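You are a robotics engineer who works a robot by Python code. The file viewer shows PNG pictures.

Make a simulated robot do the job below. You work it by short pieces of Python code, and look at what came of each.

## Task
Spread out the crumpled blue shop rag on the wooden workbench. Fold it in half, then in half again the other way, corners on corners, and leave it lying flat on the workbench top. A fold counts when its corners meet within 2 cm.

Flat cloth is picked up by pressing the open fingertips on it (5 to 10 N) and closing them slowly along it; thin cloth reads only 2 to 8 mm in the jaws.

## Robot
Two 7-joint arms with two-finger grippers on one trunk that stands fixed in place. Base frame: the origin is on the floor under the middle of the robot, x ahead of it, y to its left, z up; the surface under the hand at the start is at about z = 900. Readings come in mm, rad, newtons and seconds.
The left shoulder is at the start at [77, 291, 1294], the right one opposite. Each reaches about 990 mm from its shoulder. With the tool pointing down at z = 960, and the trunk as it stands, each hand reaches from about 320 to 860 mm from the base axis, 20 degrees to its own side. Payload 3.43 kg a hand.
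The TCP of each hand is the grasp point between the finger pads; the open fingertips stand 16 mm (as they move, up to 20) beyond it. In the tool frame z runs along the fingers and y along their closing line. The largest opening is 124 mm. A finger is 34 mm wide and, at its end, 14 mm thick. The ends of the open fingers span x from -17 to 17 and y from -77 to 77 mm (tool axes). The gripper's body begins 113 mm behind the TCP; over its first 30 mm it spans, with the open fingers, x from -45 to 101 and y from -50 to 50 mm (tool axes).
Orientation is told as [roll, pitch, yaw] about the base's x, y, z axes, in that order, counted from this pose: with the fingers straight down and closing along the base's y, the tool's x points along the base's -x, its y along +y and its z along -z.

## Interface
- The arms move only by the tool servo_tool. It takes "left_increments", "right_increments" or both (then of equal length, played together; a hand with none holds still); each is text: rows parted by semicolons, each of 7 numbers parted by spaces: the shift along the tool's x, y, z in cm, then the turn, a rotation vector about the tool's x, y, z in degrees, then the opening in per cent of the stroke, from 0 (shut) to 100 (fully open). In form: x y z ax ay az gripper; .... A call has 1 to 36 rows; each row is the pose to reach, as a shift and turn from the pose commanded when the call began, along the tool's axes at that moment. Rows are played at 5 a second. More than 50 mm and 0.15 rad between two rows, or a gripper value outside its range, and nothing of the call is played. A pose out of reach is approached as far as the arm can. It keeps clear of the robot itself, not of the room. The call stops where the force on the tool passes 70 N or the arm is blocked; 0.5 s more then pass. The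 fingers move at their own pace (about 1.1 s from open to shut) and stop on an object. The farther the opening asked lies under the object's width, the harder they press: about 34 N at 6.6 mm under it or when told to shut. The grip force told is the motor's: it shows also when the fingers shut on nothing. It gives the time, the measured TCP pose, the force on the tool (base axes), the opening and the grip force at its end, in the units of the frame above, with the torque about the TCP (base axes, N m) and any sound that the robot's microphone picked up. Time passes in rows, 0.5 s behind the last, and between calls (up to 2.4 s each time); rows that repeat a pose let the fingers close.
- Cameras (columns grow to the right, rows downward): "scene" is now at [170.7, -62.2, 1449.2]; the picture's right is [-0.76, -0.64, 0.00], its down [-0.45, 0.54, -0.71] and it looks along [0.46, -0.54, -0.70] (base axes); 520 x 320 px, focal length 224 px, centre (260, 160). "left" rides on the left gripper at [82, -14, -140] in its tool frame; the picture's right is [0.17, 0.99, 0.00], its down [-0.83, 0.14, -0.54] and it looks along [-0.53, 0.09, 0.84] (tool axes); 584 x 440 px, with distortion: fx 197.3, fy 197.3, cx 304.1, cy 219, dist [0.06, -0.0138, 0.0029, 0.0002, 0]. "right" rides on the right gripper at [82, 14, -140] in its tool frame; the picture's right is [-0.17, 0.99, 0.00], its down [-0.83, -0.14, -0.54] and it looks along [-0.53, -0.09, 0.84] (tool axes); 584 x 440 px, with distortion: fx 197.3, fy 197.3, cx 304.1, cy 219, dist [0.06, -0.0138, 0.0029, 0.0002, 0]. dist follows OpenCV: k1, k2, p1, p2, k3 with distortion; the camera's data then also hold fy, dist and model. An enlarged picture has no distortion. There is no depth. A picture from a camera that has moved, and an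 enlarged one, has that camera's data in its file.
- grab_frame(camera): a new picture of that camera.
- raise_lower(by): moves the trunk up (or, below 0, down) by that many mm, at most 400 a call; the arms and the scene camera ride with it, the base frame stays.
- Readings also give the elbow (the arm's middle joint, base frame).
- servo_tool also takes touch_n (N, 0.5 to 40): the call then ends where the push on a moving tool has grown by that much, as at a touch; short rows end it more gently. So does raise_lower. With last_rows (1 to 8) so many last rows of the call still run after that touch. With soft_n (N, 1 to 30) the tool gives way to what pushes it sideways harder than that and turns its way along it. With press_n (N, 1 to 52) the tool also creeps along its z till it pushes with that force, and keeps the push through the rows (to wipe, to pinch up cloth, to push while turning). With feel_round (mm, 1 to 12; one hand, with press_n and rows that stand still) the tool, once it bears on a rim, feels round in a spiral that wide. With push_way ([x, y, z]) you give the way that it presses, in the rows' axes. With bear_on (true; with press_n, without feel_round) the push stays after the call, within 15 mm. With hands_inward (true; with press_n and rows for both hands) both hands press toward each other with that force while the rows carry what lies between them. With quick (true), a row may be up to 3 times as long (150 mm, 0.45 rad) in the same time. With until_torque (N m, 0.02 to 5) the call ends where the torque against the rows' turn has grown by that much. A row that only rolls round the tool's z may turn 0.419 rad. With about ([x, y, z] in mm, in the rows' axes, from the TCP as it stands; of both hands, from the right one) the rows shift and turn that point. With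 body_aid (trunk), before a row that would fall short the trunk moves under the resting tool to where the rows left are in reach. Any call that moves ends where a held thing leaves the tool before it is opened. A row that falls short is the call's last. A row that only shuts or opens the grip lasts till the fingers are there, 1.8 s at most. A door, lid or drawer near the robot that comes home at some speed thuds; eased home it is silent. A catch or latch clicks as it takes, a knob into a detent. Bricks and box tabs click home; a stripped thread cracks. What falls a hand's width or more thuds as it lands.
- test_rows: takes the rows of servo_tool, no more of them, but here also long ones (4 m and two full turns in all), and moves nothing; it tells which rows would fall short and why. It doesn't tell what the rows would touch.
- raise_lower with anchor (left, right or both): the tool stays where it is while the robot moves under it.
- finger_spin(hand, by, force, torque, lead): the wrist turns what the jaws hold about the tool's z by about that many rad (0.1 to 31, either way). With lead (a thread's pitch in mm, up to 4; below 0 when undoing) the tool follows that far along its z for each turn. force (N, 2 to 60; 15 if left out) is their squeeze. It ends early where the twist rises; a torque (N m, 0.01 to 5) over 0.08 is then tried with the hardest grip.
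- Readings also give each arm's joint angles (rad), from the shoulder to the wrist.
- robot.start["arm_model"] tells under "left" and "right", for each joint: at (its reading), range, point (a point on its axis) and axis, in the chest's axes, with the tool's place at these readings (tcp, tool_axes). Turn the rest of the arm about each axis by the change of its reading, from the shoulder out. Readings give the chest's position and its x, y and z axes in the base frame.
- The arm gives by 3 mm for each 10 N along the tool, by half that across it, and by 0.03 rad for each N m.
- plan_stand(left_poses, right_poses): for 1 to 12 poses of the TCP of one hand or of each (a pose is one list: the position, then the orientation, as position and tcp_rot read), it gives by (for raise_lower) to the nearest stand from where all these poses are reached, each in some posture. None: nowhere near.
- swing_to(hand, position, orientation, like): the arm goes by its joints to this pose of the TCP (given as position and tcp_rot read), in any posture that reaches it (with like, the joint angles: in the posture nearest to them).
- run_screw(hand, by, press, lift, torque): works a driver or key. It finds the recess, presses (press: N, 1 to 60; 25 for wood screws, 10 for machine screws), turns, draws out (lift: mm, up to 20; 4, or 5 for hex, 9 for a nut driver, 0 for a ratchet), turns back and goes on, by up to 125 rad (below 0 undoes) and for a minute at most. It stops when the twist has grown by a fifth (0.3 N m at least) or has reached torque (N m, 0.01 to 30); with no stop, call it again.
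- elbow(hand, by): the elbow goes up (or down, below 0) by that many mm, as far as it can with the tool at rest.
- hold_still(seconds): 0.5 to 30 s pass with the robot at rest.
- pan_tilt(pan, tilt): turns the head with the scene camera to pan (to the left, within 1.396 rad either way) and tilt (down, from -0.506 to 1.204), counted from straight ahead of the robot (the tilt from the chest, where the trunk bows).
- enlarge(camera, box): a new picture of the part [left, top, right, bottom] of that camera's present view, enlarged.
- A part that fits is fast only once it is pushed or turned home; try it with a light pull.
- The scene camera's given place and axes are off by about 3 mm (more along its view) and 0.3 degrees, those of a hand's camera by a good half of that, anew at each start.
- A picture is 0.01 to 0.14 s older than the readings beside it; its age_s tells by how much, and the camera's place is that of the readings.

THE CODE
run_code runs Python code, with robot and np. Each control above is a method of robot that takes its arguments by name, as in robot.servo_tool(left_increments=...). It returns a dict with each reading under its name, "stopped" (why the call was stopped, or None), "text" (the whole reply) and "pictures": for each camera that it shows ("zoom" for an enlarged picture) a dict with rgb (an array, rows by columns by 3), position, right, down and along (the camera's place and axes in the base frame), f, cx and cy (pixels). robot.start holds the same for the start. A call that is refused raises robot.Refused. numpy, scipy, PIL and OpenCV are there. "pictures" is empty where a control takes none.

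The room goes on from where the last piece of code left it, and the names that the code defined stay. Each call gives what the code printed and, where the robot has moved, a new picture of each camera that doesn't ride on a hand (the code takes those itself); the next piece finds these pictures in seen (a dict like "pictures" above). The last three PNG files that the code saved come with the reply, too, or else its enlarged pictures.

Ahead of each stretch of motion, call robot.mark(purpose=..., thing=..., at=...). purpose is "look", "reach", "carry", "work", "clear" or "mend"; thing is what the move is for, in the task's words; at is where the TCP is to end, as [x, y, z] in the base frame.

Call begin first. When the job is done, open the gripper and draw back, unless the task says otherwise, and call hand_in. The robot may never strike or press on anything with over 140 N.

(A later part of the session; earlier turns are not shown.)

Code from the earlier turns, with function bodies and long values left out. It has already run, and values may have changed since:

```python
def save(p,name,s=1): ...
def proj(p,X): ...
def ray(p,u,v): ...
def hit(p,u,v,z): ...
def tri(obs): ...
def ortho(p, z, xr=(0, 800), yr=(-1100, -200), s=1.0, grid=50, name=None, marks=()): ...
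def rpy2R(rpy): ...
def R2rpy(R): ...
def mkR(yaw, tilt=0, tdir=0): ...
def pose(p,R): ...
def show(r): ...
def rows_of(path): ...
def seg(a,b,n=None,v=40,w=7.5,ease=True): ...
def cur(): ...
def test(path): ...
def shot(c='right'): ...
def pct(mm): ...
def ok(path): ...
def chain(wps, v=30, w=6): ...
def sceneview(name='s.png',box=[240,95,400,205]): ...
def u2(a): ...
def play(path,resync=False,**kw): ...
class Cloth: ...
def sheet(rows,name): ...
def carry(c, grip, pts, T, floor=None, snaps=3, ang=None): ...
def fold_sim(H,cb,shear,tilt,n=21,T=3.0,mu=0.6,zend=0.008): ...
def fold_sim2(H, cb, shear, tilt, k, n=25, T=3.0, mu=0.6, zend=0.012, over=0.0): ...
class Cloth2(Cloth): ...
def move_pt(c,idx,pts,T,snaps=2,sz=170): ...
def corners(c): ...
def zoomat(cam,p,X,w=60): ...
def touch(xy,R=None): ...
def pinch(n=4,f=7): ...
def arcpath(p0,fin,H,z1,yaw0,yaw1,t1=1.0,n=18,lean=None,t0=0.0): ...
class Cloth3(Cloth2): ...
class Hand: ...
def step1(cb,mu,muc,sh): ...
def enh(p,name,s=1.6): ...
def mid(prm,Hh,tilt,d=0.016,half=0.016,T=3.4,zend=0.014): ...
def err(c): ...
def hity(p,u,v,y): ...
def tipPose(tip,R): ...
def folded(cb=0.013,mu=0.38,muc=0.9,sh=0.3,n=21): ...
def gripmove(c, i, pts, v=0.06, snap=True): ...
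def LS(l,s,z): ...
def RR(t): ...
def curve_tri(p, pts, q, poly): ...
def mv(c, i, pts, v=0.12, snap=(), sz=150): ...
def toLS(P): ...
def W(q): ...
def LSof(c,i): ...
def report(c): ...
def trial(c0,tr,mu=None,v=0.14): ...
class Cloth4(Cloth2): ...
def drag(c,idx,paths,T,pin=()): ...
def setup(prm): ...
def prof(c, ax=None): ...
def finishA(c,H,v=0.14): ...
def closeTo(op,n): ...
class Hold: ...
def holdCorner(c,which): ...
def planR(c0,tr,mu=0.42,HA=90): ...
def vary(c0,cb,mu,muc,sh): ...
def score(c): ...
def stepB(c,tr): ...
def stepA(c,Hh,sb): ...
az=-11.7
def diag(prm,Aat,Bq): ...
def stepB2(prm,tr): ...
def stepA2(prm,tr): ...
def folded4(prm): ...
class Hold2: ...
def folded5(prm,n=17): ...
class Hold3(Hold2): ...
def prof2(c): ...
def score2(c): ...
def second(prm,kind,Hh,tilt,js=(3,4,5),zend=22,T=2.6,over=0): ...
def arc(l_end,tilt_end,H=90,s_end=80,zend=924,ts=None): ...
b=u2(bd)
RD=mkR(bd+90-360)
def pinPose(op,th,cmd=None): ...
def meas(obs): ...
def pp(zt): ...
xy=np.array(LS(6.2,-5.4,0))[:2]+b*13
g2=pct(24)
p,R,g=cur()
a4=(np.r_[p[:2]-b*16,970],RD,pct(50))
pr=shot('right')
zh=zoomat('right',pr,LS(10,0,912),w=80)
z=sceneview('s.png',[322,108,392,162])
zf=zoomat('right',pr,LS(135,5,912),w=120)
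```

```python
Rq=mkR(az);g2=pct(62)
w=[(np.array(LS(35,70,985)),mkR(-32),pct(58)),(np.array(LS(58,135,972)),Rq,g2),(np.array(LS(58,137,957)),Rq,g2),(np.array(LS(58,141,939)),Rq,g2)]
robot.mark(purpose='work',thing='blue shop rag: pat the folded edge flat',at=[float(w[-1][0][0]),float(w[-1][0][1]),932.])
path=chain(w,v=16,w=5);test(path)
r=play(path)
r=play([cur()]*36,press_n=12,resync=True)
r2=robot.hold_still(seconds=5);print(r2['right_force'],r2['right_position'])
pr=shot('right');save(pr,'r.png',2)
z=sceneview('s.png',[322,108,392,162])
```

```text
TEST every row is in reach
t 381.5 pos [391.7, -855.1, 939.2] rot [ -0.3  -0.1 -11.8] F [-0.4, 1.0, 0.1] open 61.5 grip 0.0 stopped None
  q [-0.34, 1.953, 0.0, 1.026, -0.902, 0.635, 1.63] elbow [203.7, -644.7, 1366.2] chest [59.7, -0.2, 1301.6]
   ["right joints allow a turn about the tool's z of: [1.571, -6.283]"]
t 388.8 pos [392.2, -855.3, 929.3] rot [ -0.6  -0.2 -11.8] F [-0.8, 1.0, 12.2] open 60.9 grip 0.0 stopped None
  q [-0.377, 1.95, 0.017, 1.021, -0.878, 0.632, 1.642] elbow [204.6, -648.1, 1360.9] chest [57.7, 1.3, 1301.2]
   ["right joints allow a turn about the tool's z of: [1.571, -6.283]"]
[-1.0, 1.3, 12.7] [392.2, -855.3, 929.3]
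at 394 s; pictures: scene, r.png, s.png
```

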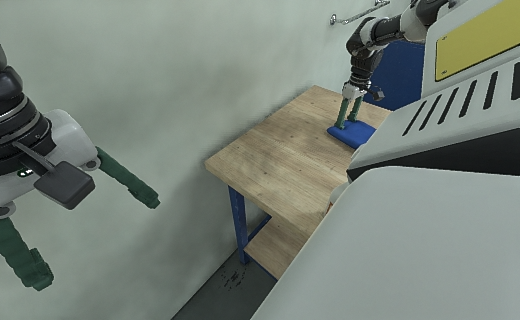

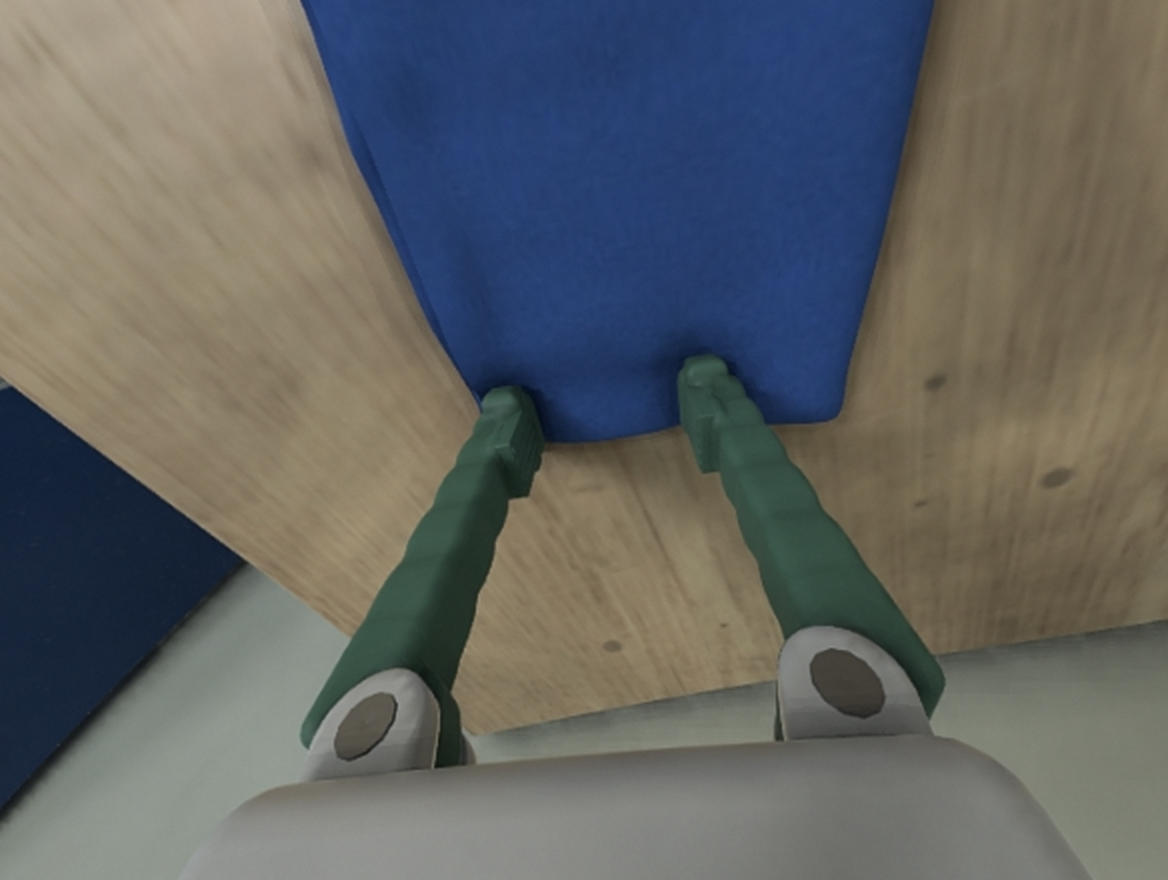

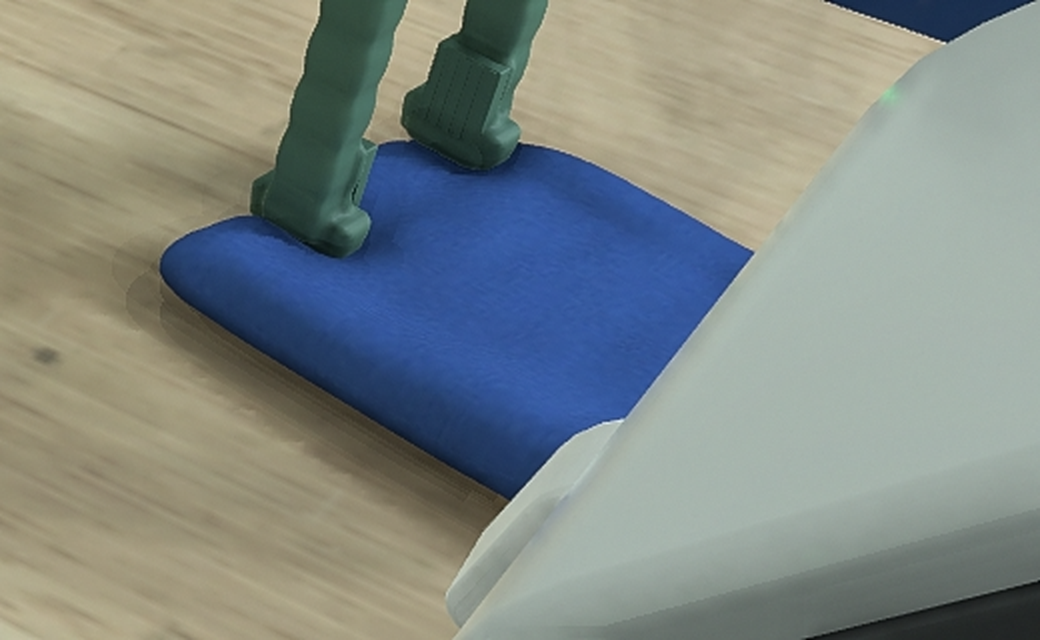

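```python
p,R,g=cur()
tgt=np.array(LS(-2,-14,968));Rl=mkR(8)
robot.mark(purpose='clear',thing='blue shop rag: draw back past the corners',at=[float(v) for v in tgt])
path=chain([(p+[0,0,22],R,g),(np.array(LS(48,110,985)),R,pct(75)),(tgt,Rl,pct(100))],v=22,w=5);test(path)
r=play(path)
pr=shot('right');save(pr,'r.png',2);pJ=pr
zh=zoomat('right',pr,LS(10,0,912),w=70);enh(zh,'z.png',2)
zs=sceneview('s.png',[322,108,398,162])
```

```text
TEST every row is in reach
t 396.8 pos [227.3, -881.7, 967.7] rot [ 0.  -0.2  8.2] F [-0.6, 0.2, 0.8] open 102.4 grip 0.1 stopped None
  q [0.702, 1.927, -0.984, 1.257, -0.934, 0.552, 1.08] elbow [72.1, -661.4, 1403.1] chest [59.2, -0.8, 1300.7]
   ["right joints allow a turn about the tool's z of: [2.094, -5.585]"]
at 397 s; pictures: scene, r.png, z.png, s.png
```

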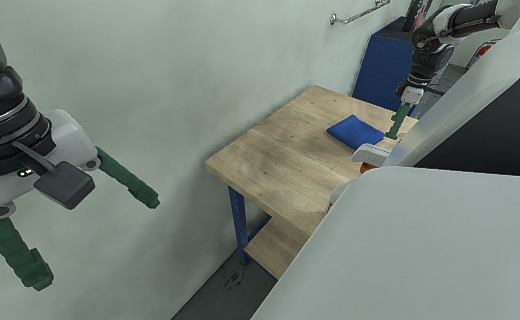

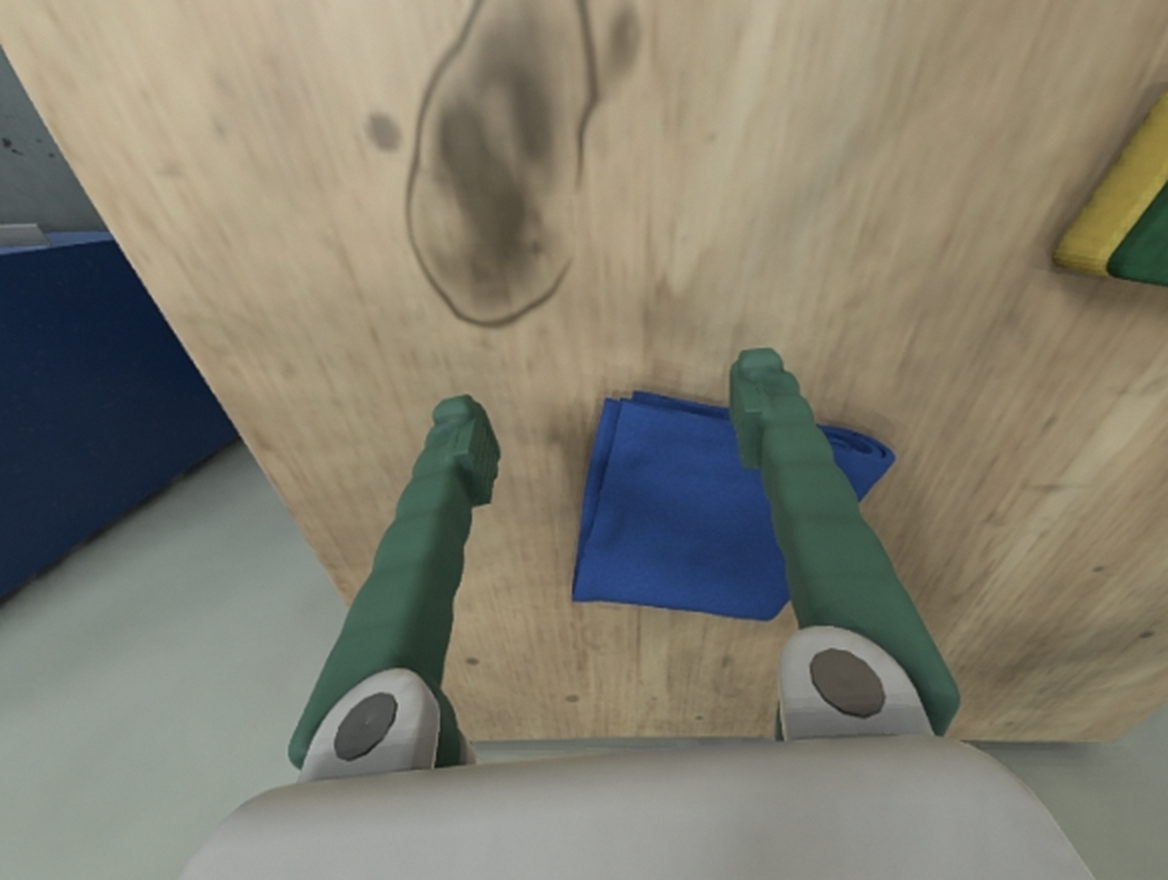

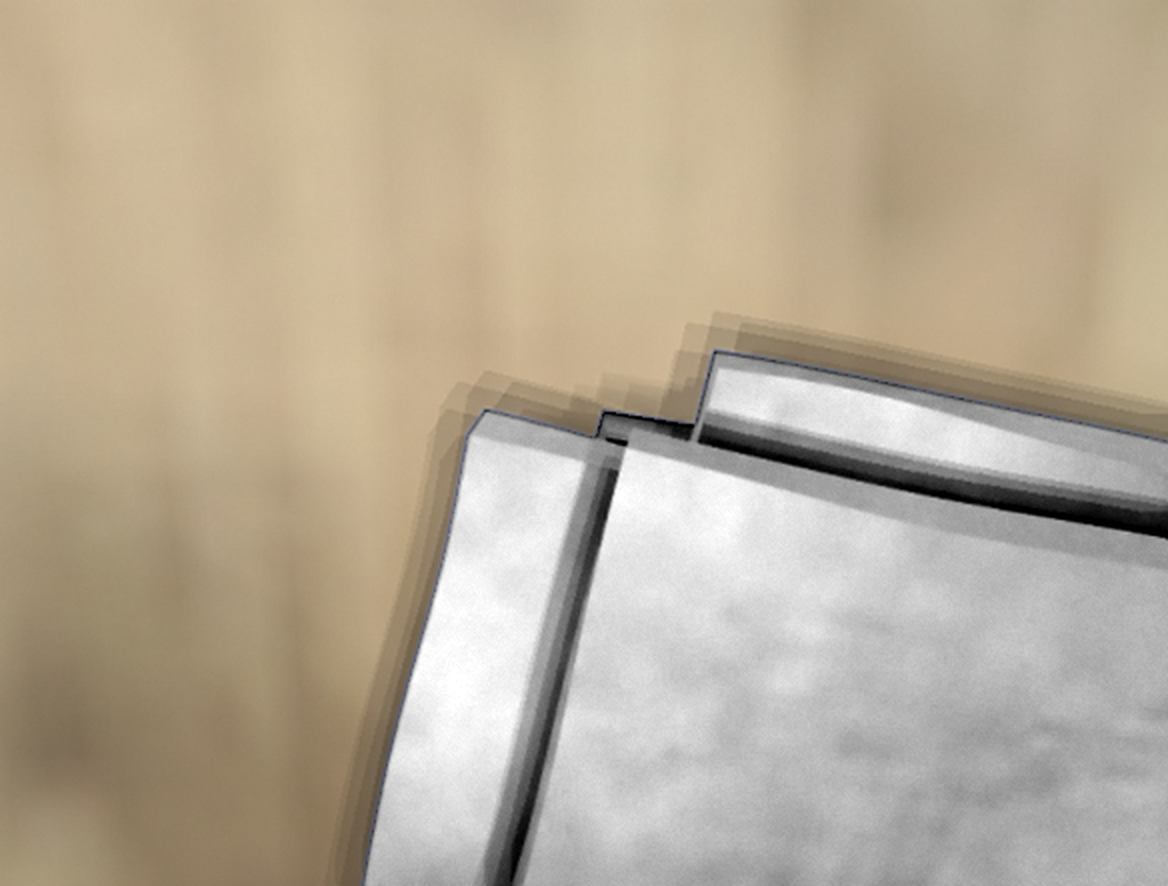

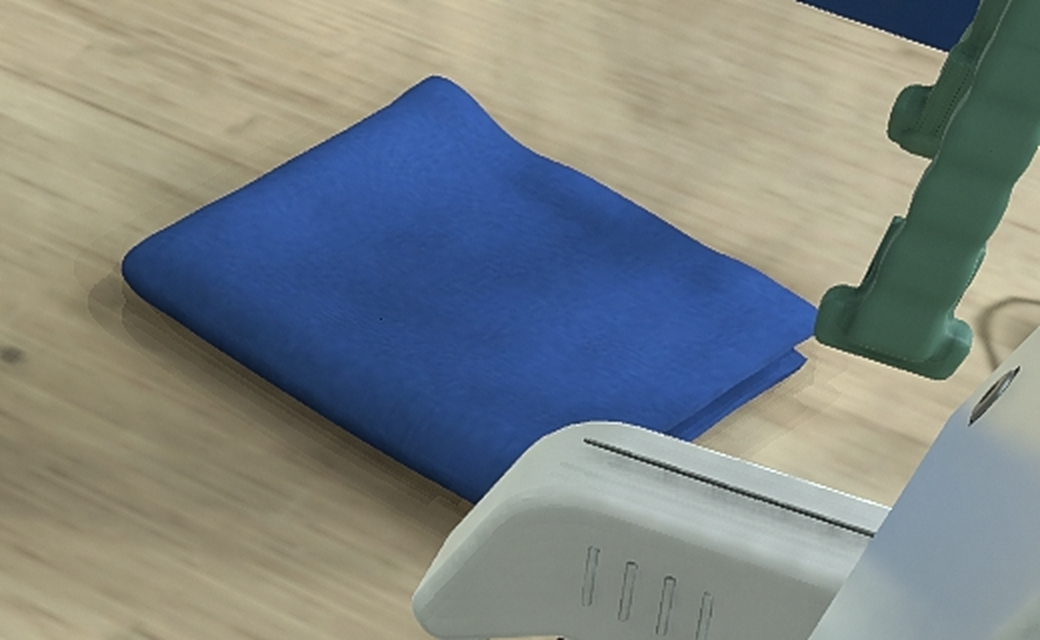

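```python
zhJ=zh
zfJ=robot.enlarge(camera='right',box=[395,195,465,248])['pictures']['zoom'];enh(zfJ,'z2.png',2)
p,R,g=cur();tgt=p+[25,10,115]
robot.mark(purpose='clear',thing='blue shop rag: hand clear',at=[float(v) for v in tgt])
path=seg(cur(),(tgt,R,100),v=30);test(path)
r=play(path)
pr=shot('right');save(pr,'r.png',2);pK=pr
zs=sceneview('s.png',[364,122,394,145])
```

```text
TEST every row is in reach
t 398.2 pos [251.8, -872.9, 1082.9] rot [-0.2  0.   8.1] F [-1.1, 0.5, 0.3] open 123.9 grip 0.1 stopped None
  q [0.579, 2.093, -0.773, 1.251, -1.094, 0.691, 1.047] elbow [86.7, -634.3, 1464.8] chest [59.5, -0.9, 1300.7]
   ["right joints allow a turn about the tool's z of: [2.094, -5.585]"]
at 398 s; pictures: scene, z2.png, r.png, s.png
```

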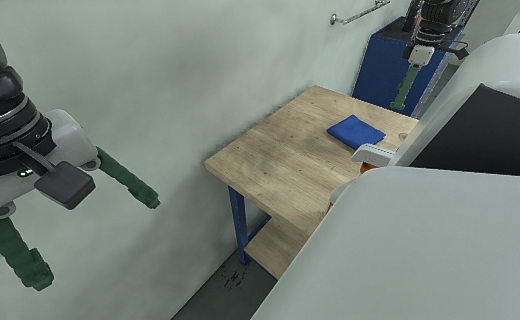

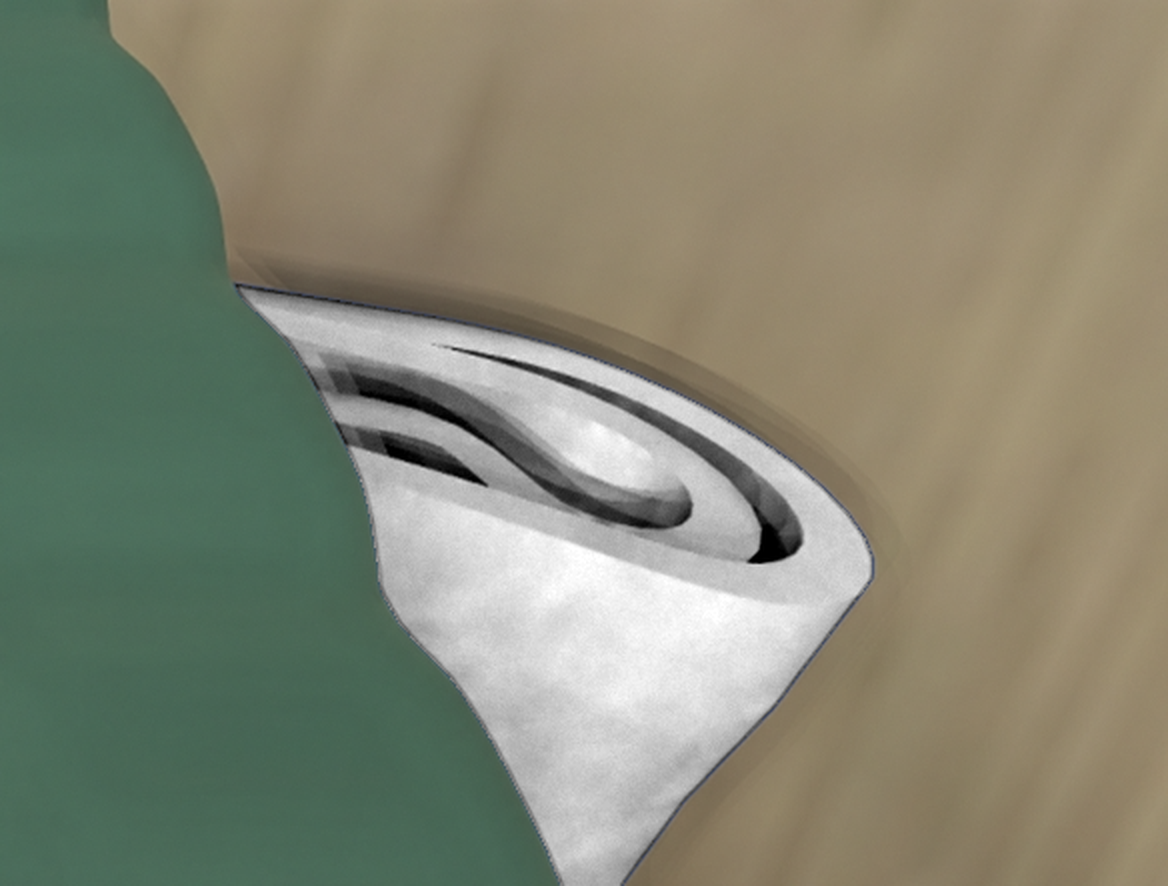

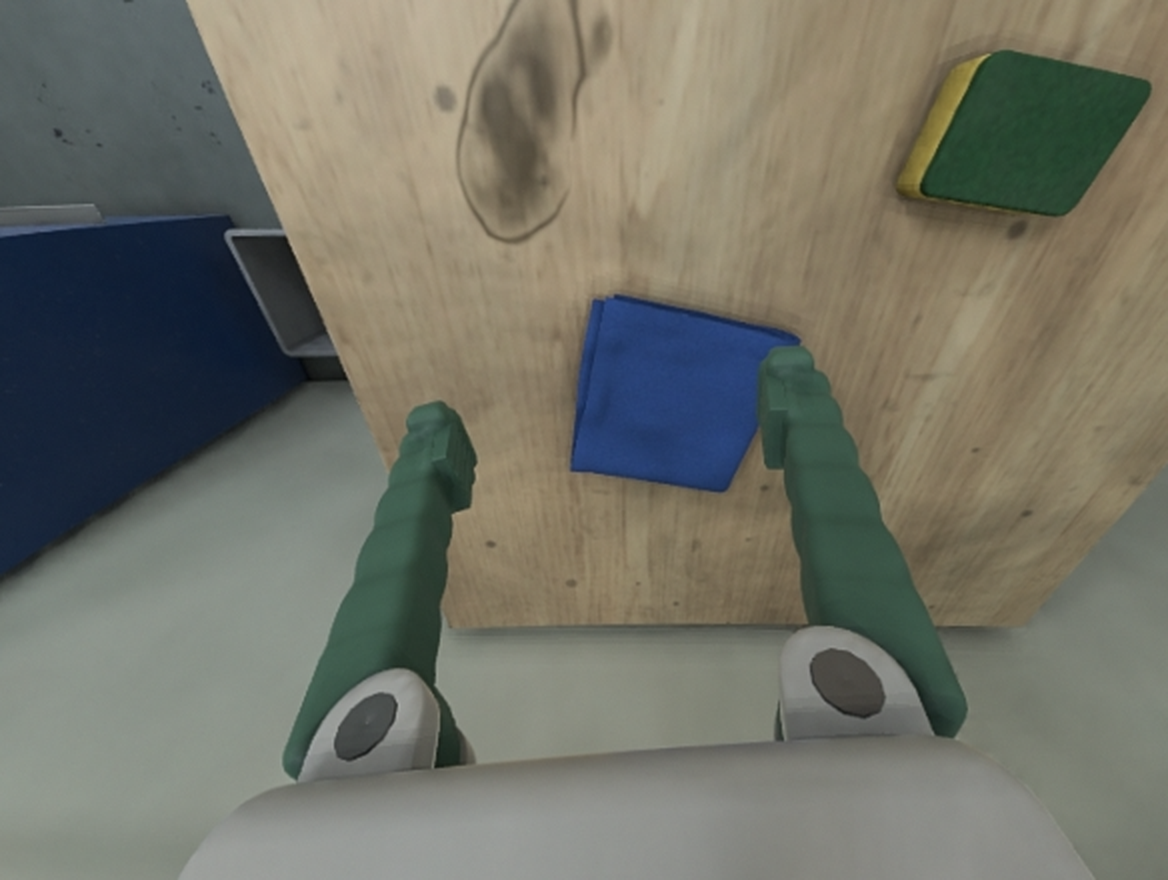

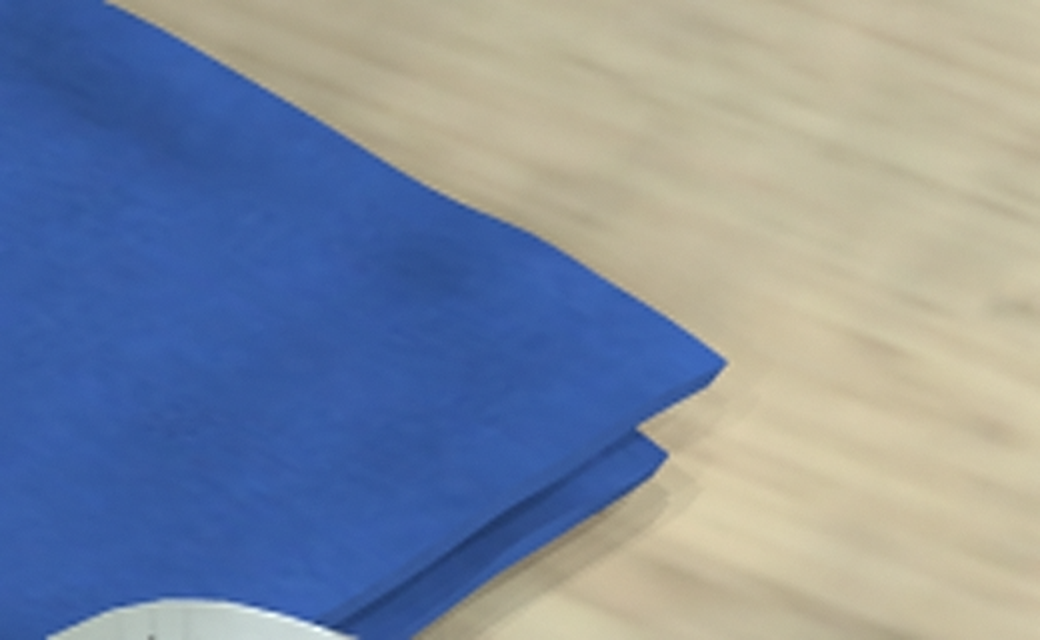

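```python
zh=zhJ
K=meas([('B top',(669,456),(713,362)),('D top',(728,363),(626,447))])
Bc=K['B top']-[0,0,1.75];Dc=K['D top']-[0,0,1.75]
off=Bc-hit(zh,714/2,357/2,Bc[2]);print('offset',off.round(1))
Cc3=hit(zh,603/2,413/2,Bc[2]-5)+off+[0,0,1.75];Ac=hit(zh,477/2,423/2,Bc[2]+4)+off
P=dict(A=Ac,B=Bc,C=Cc3,D=Dc)
for k,v in P.items(): print(k,toLS(v),v[2].round(1))
import itertools
for a,b_ in itertools.combinations(P,2): print(a,b_,'plan %.1f  3D %.1f'%(np.linalg.norm((P[a]-P[b_])[:2]),np.linalg.norm(P[a]-P[b_])))
zt=zoomat('right',pK,LS(10,150,925),w=50);enh(zt,'z.png',1.6)
z=sceneview('s.png',[322,108,398,162])
ortho(pK,915,xr=(200,500),yr=(-950,-650),s=3,name='o.png')
```

```text
B top [16.4 -6.8] 908.7 [array([-1.6, -1.7]), array([ 1., -5.])]
D top [10.3 -6.3] 921.5 [array([-2. , -2.2]), array([ 1.3, -6.5])]
offset [-1.2 -0.   0. ]
A [ 1.5 -1.2] 910.9
B [16.4 -6.8] 906.9
C [10.6  1. ] 903.7
D [10.3 -6.3] 919.8
A B plan 16.0  3D 16.5
A C plan 9.4  3D 11.9
A D plan 10.2  3D 13.5
B C plan 9.8  3D 10.3
B D plan 6.1  3D 14.3
C D plan 7.3  3D 17.7
at 398 s; pictures: z.png, s.png, o.png
```

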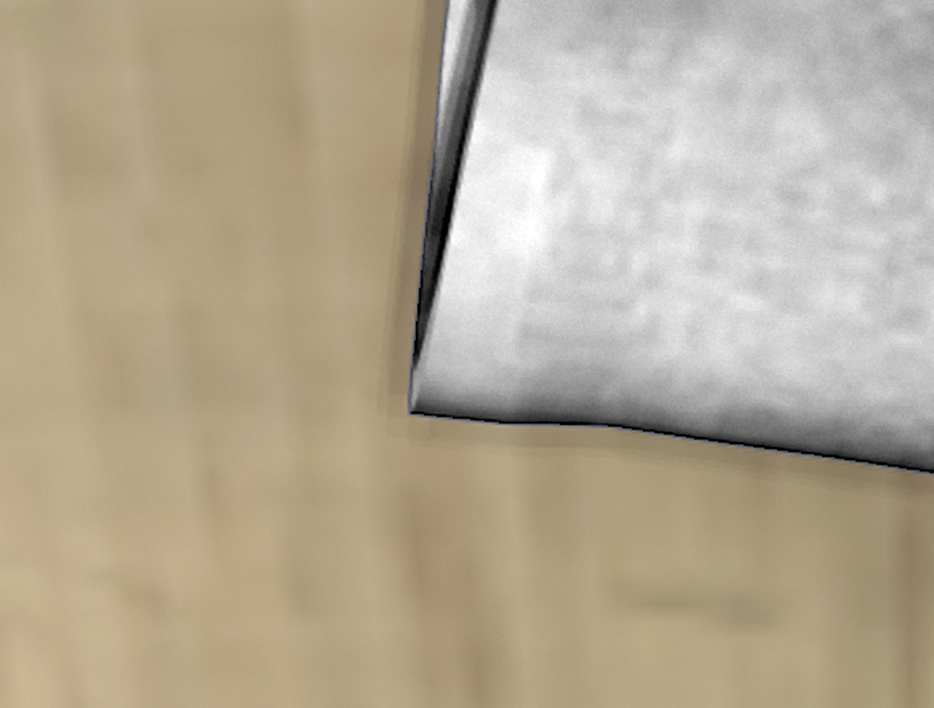

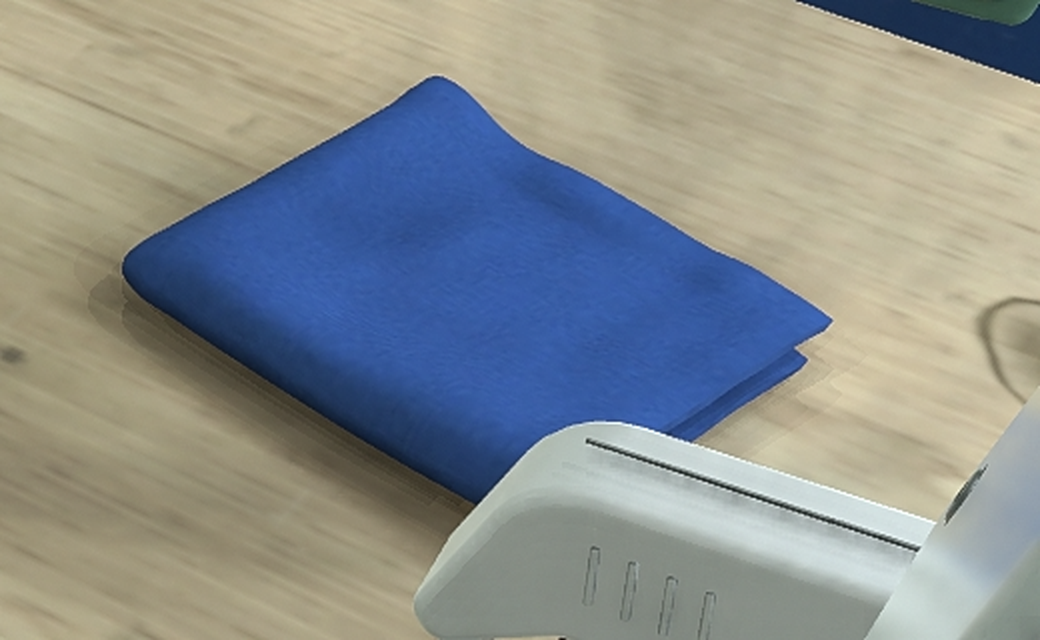

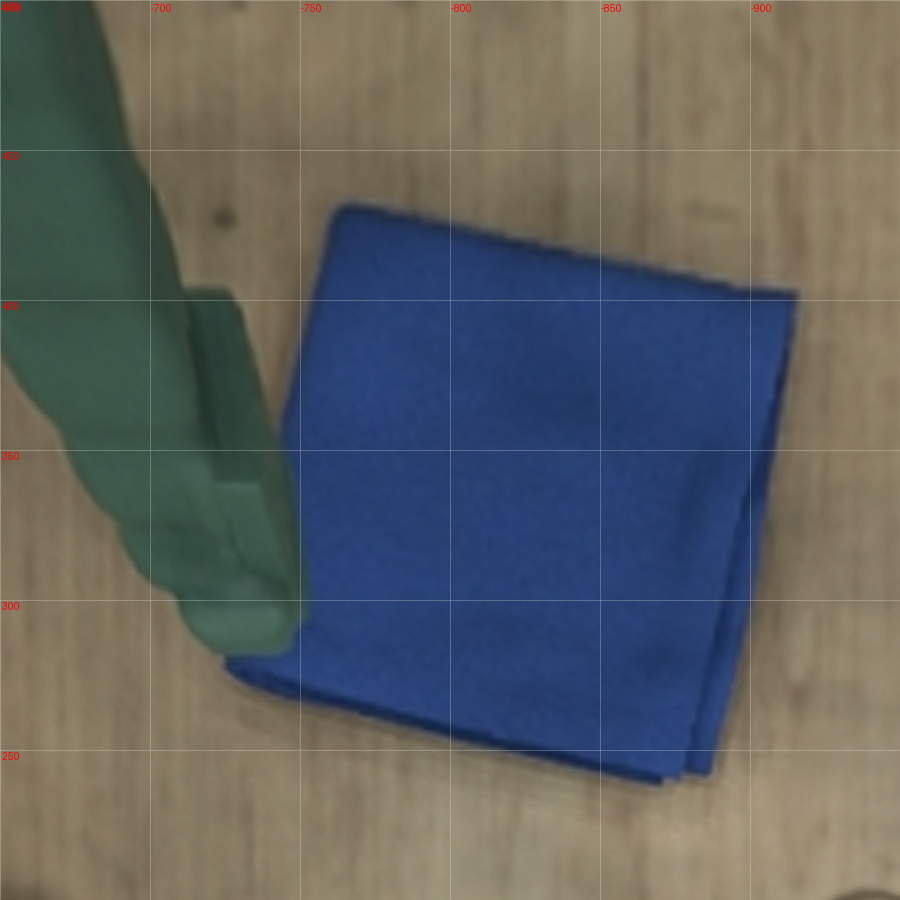

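```python
X,res=tri([(z,437/2,77/2),(zt,412/1.6,405/1.6)]);print('edge top',toLS(X),X[2].round(1),res)
a=robot.enlarge(camera='scene',box=[364,122,394,145])['pictures']['zoom']
robot.hold_still(seconds=5)
zs=sceneview('s.png',[364,122,394,145])
ma=a['rgb'][...,2]>a['rgb'][...,0]*1.5;mb=zs['rgb'][...,2]>zs['rgb'][...,0]*1.5
print('outline pixels changed',int((ma^mb).sum()),'of',int(ma.sum()))
save(shot('scene'),'all.png',2)
```

```text
edge top [  4.1 149.5] 930.1 [array([-1.4, -2.5]), array([  2.2, -12.7])]
outline pixels changed 367 of 77166
at 403 s; pictures: scene, s.png, all.png
```

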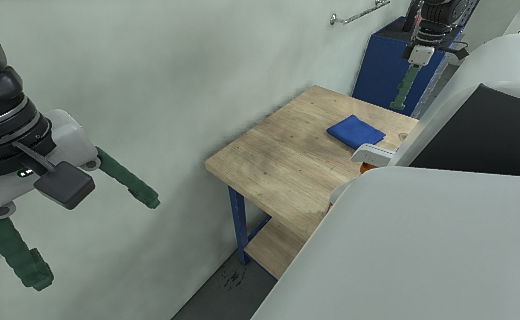

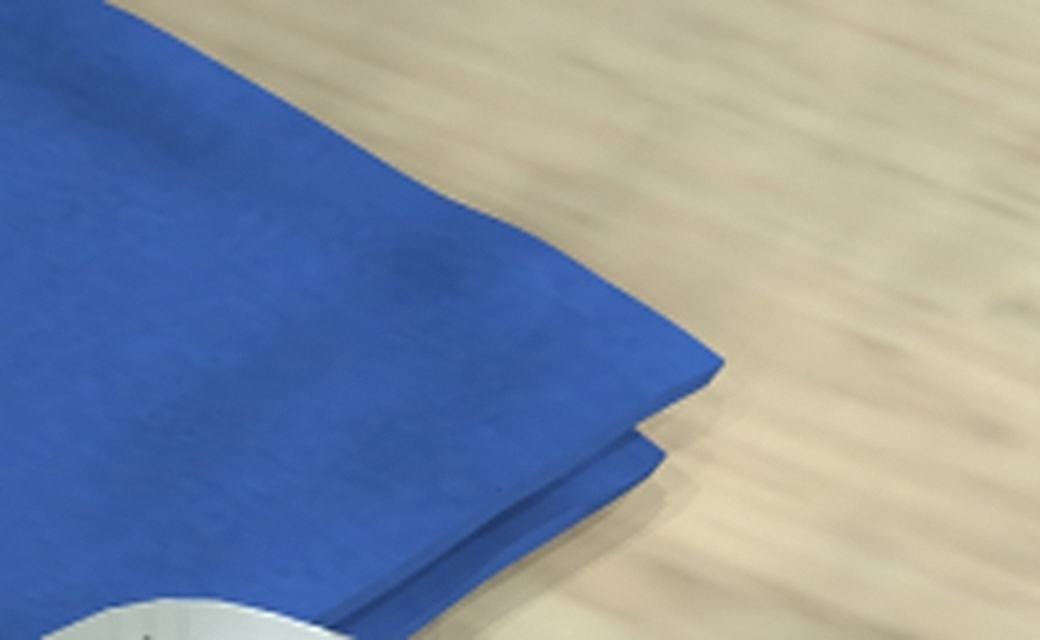

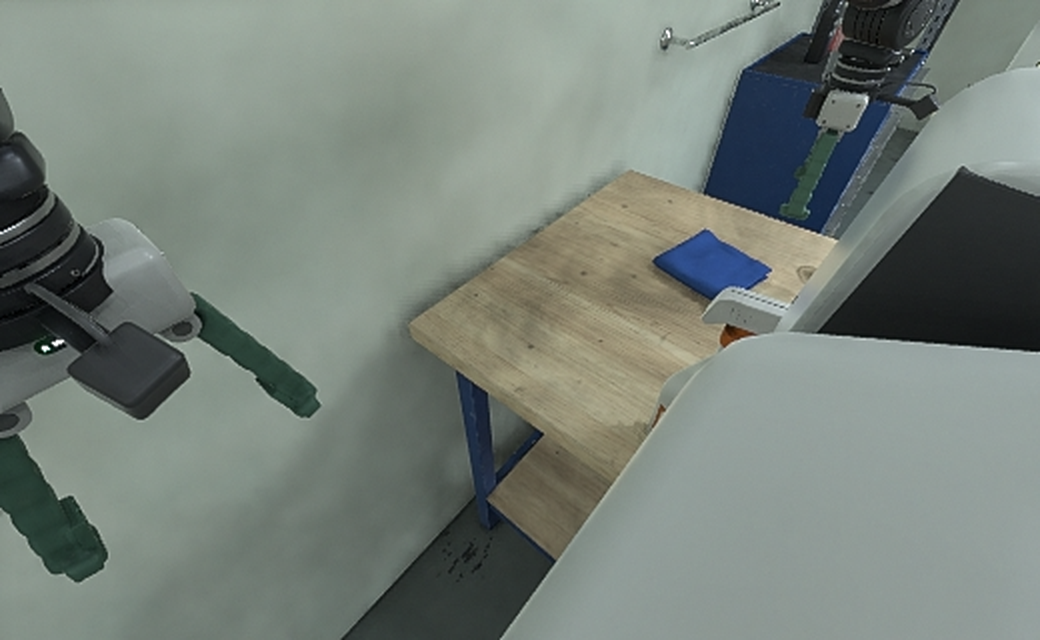

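Request:
hand_in()

```text
Handed in.
```

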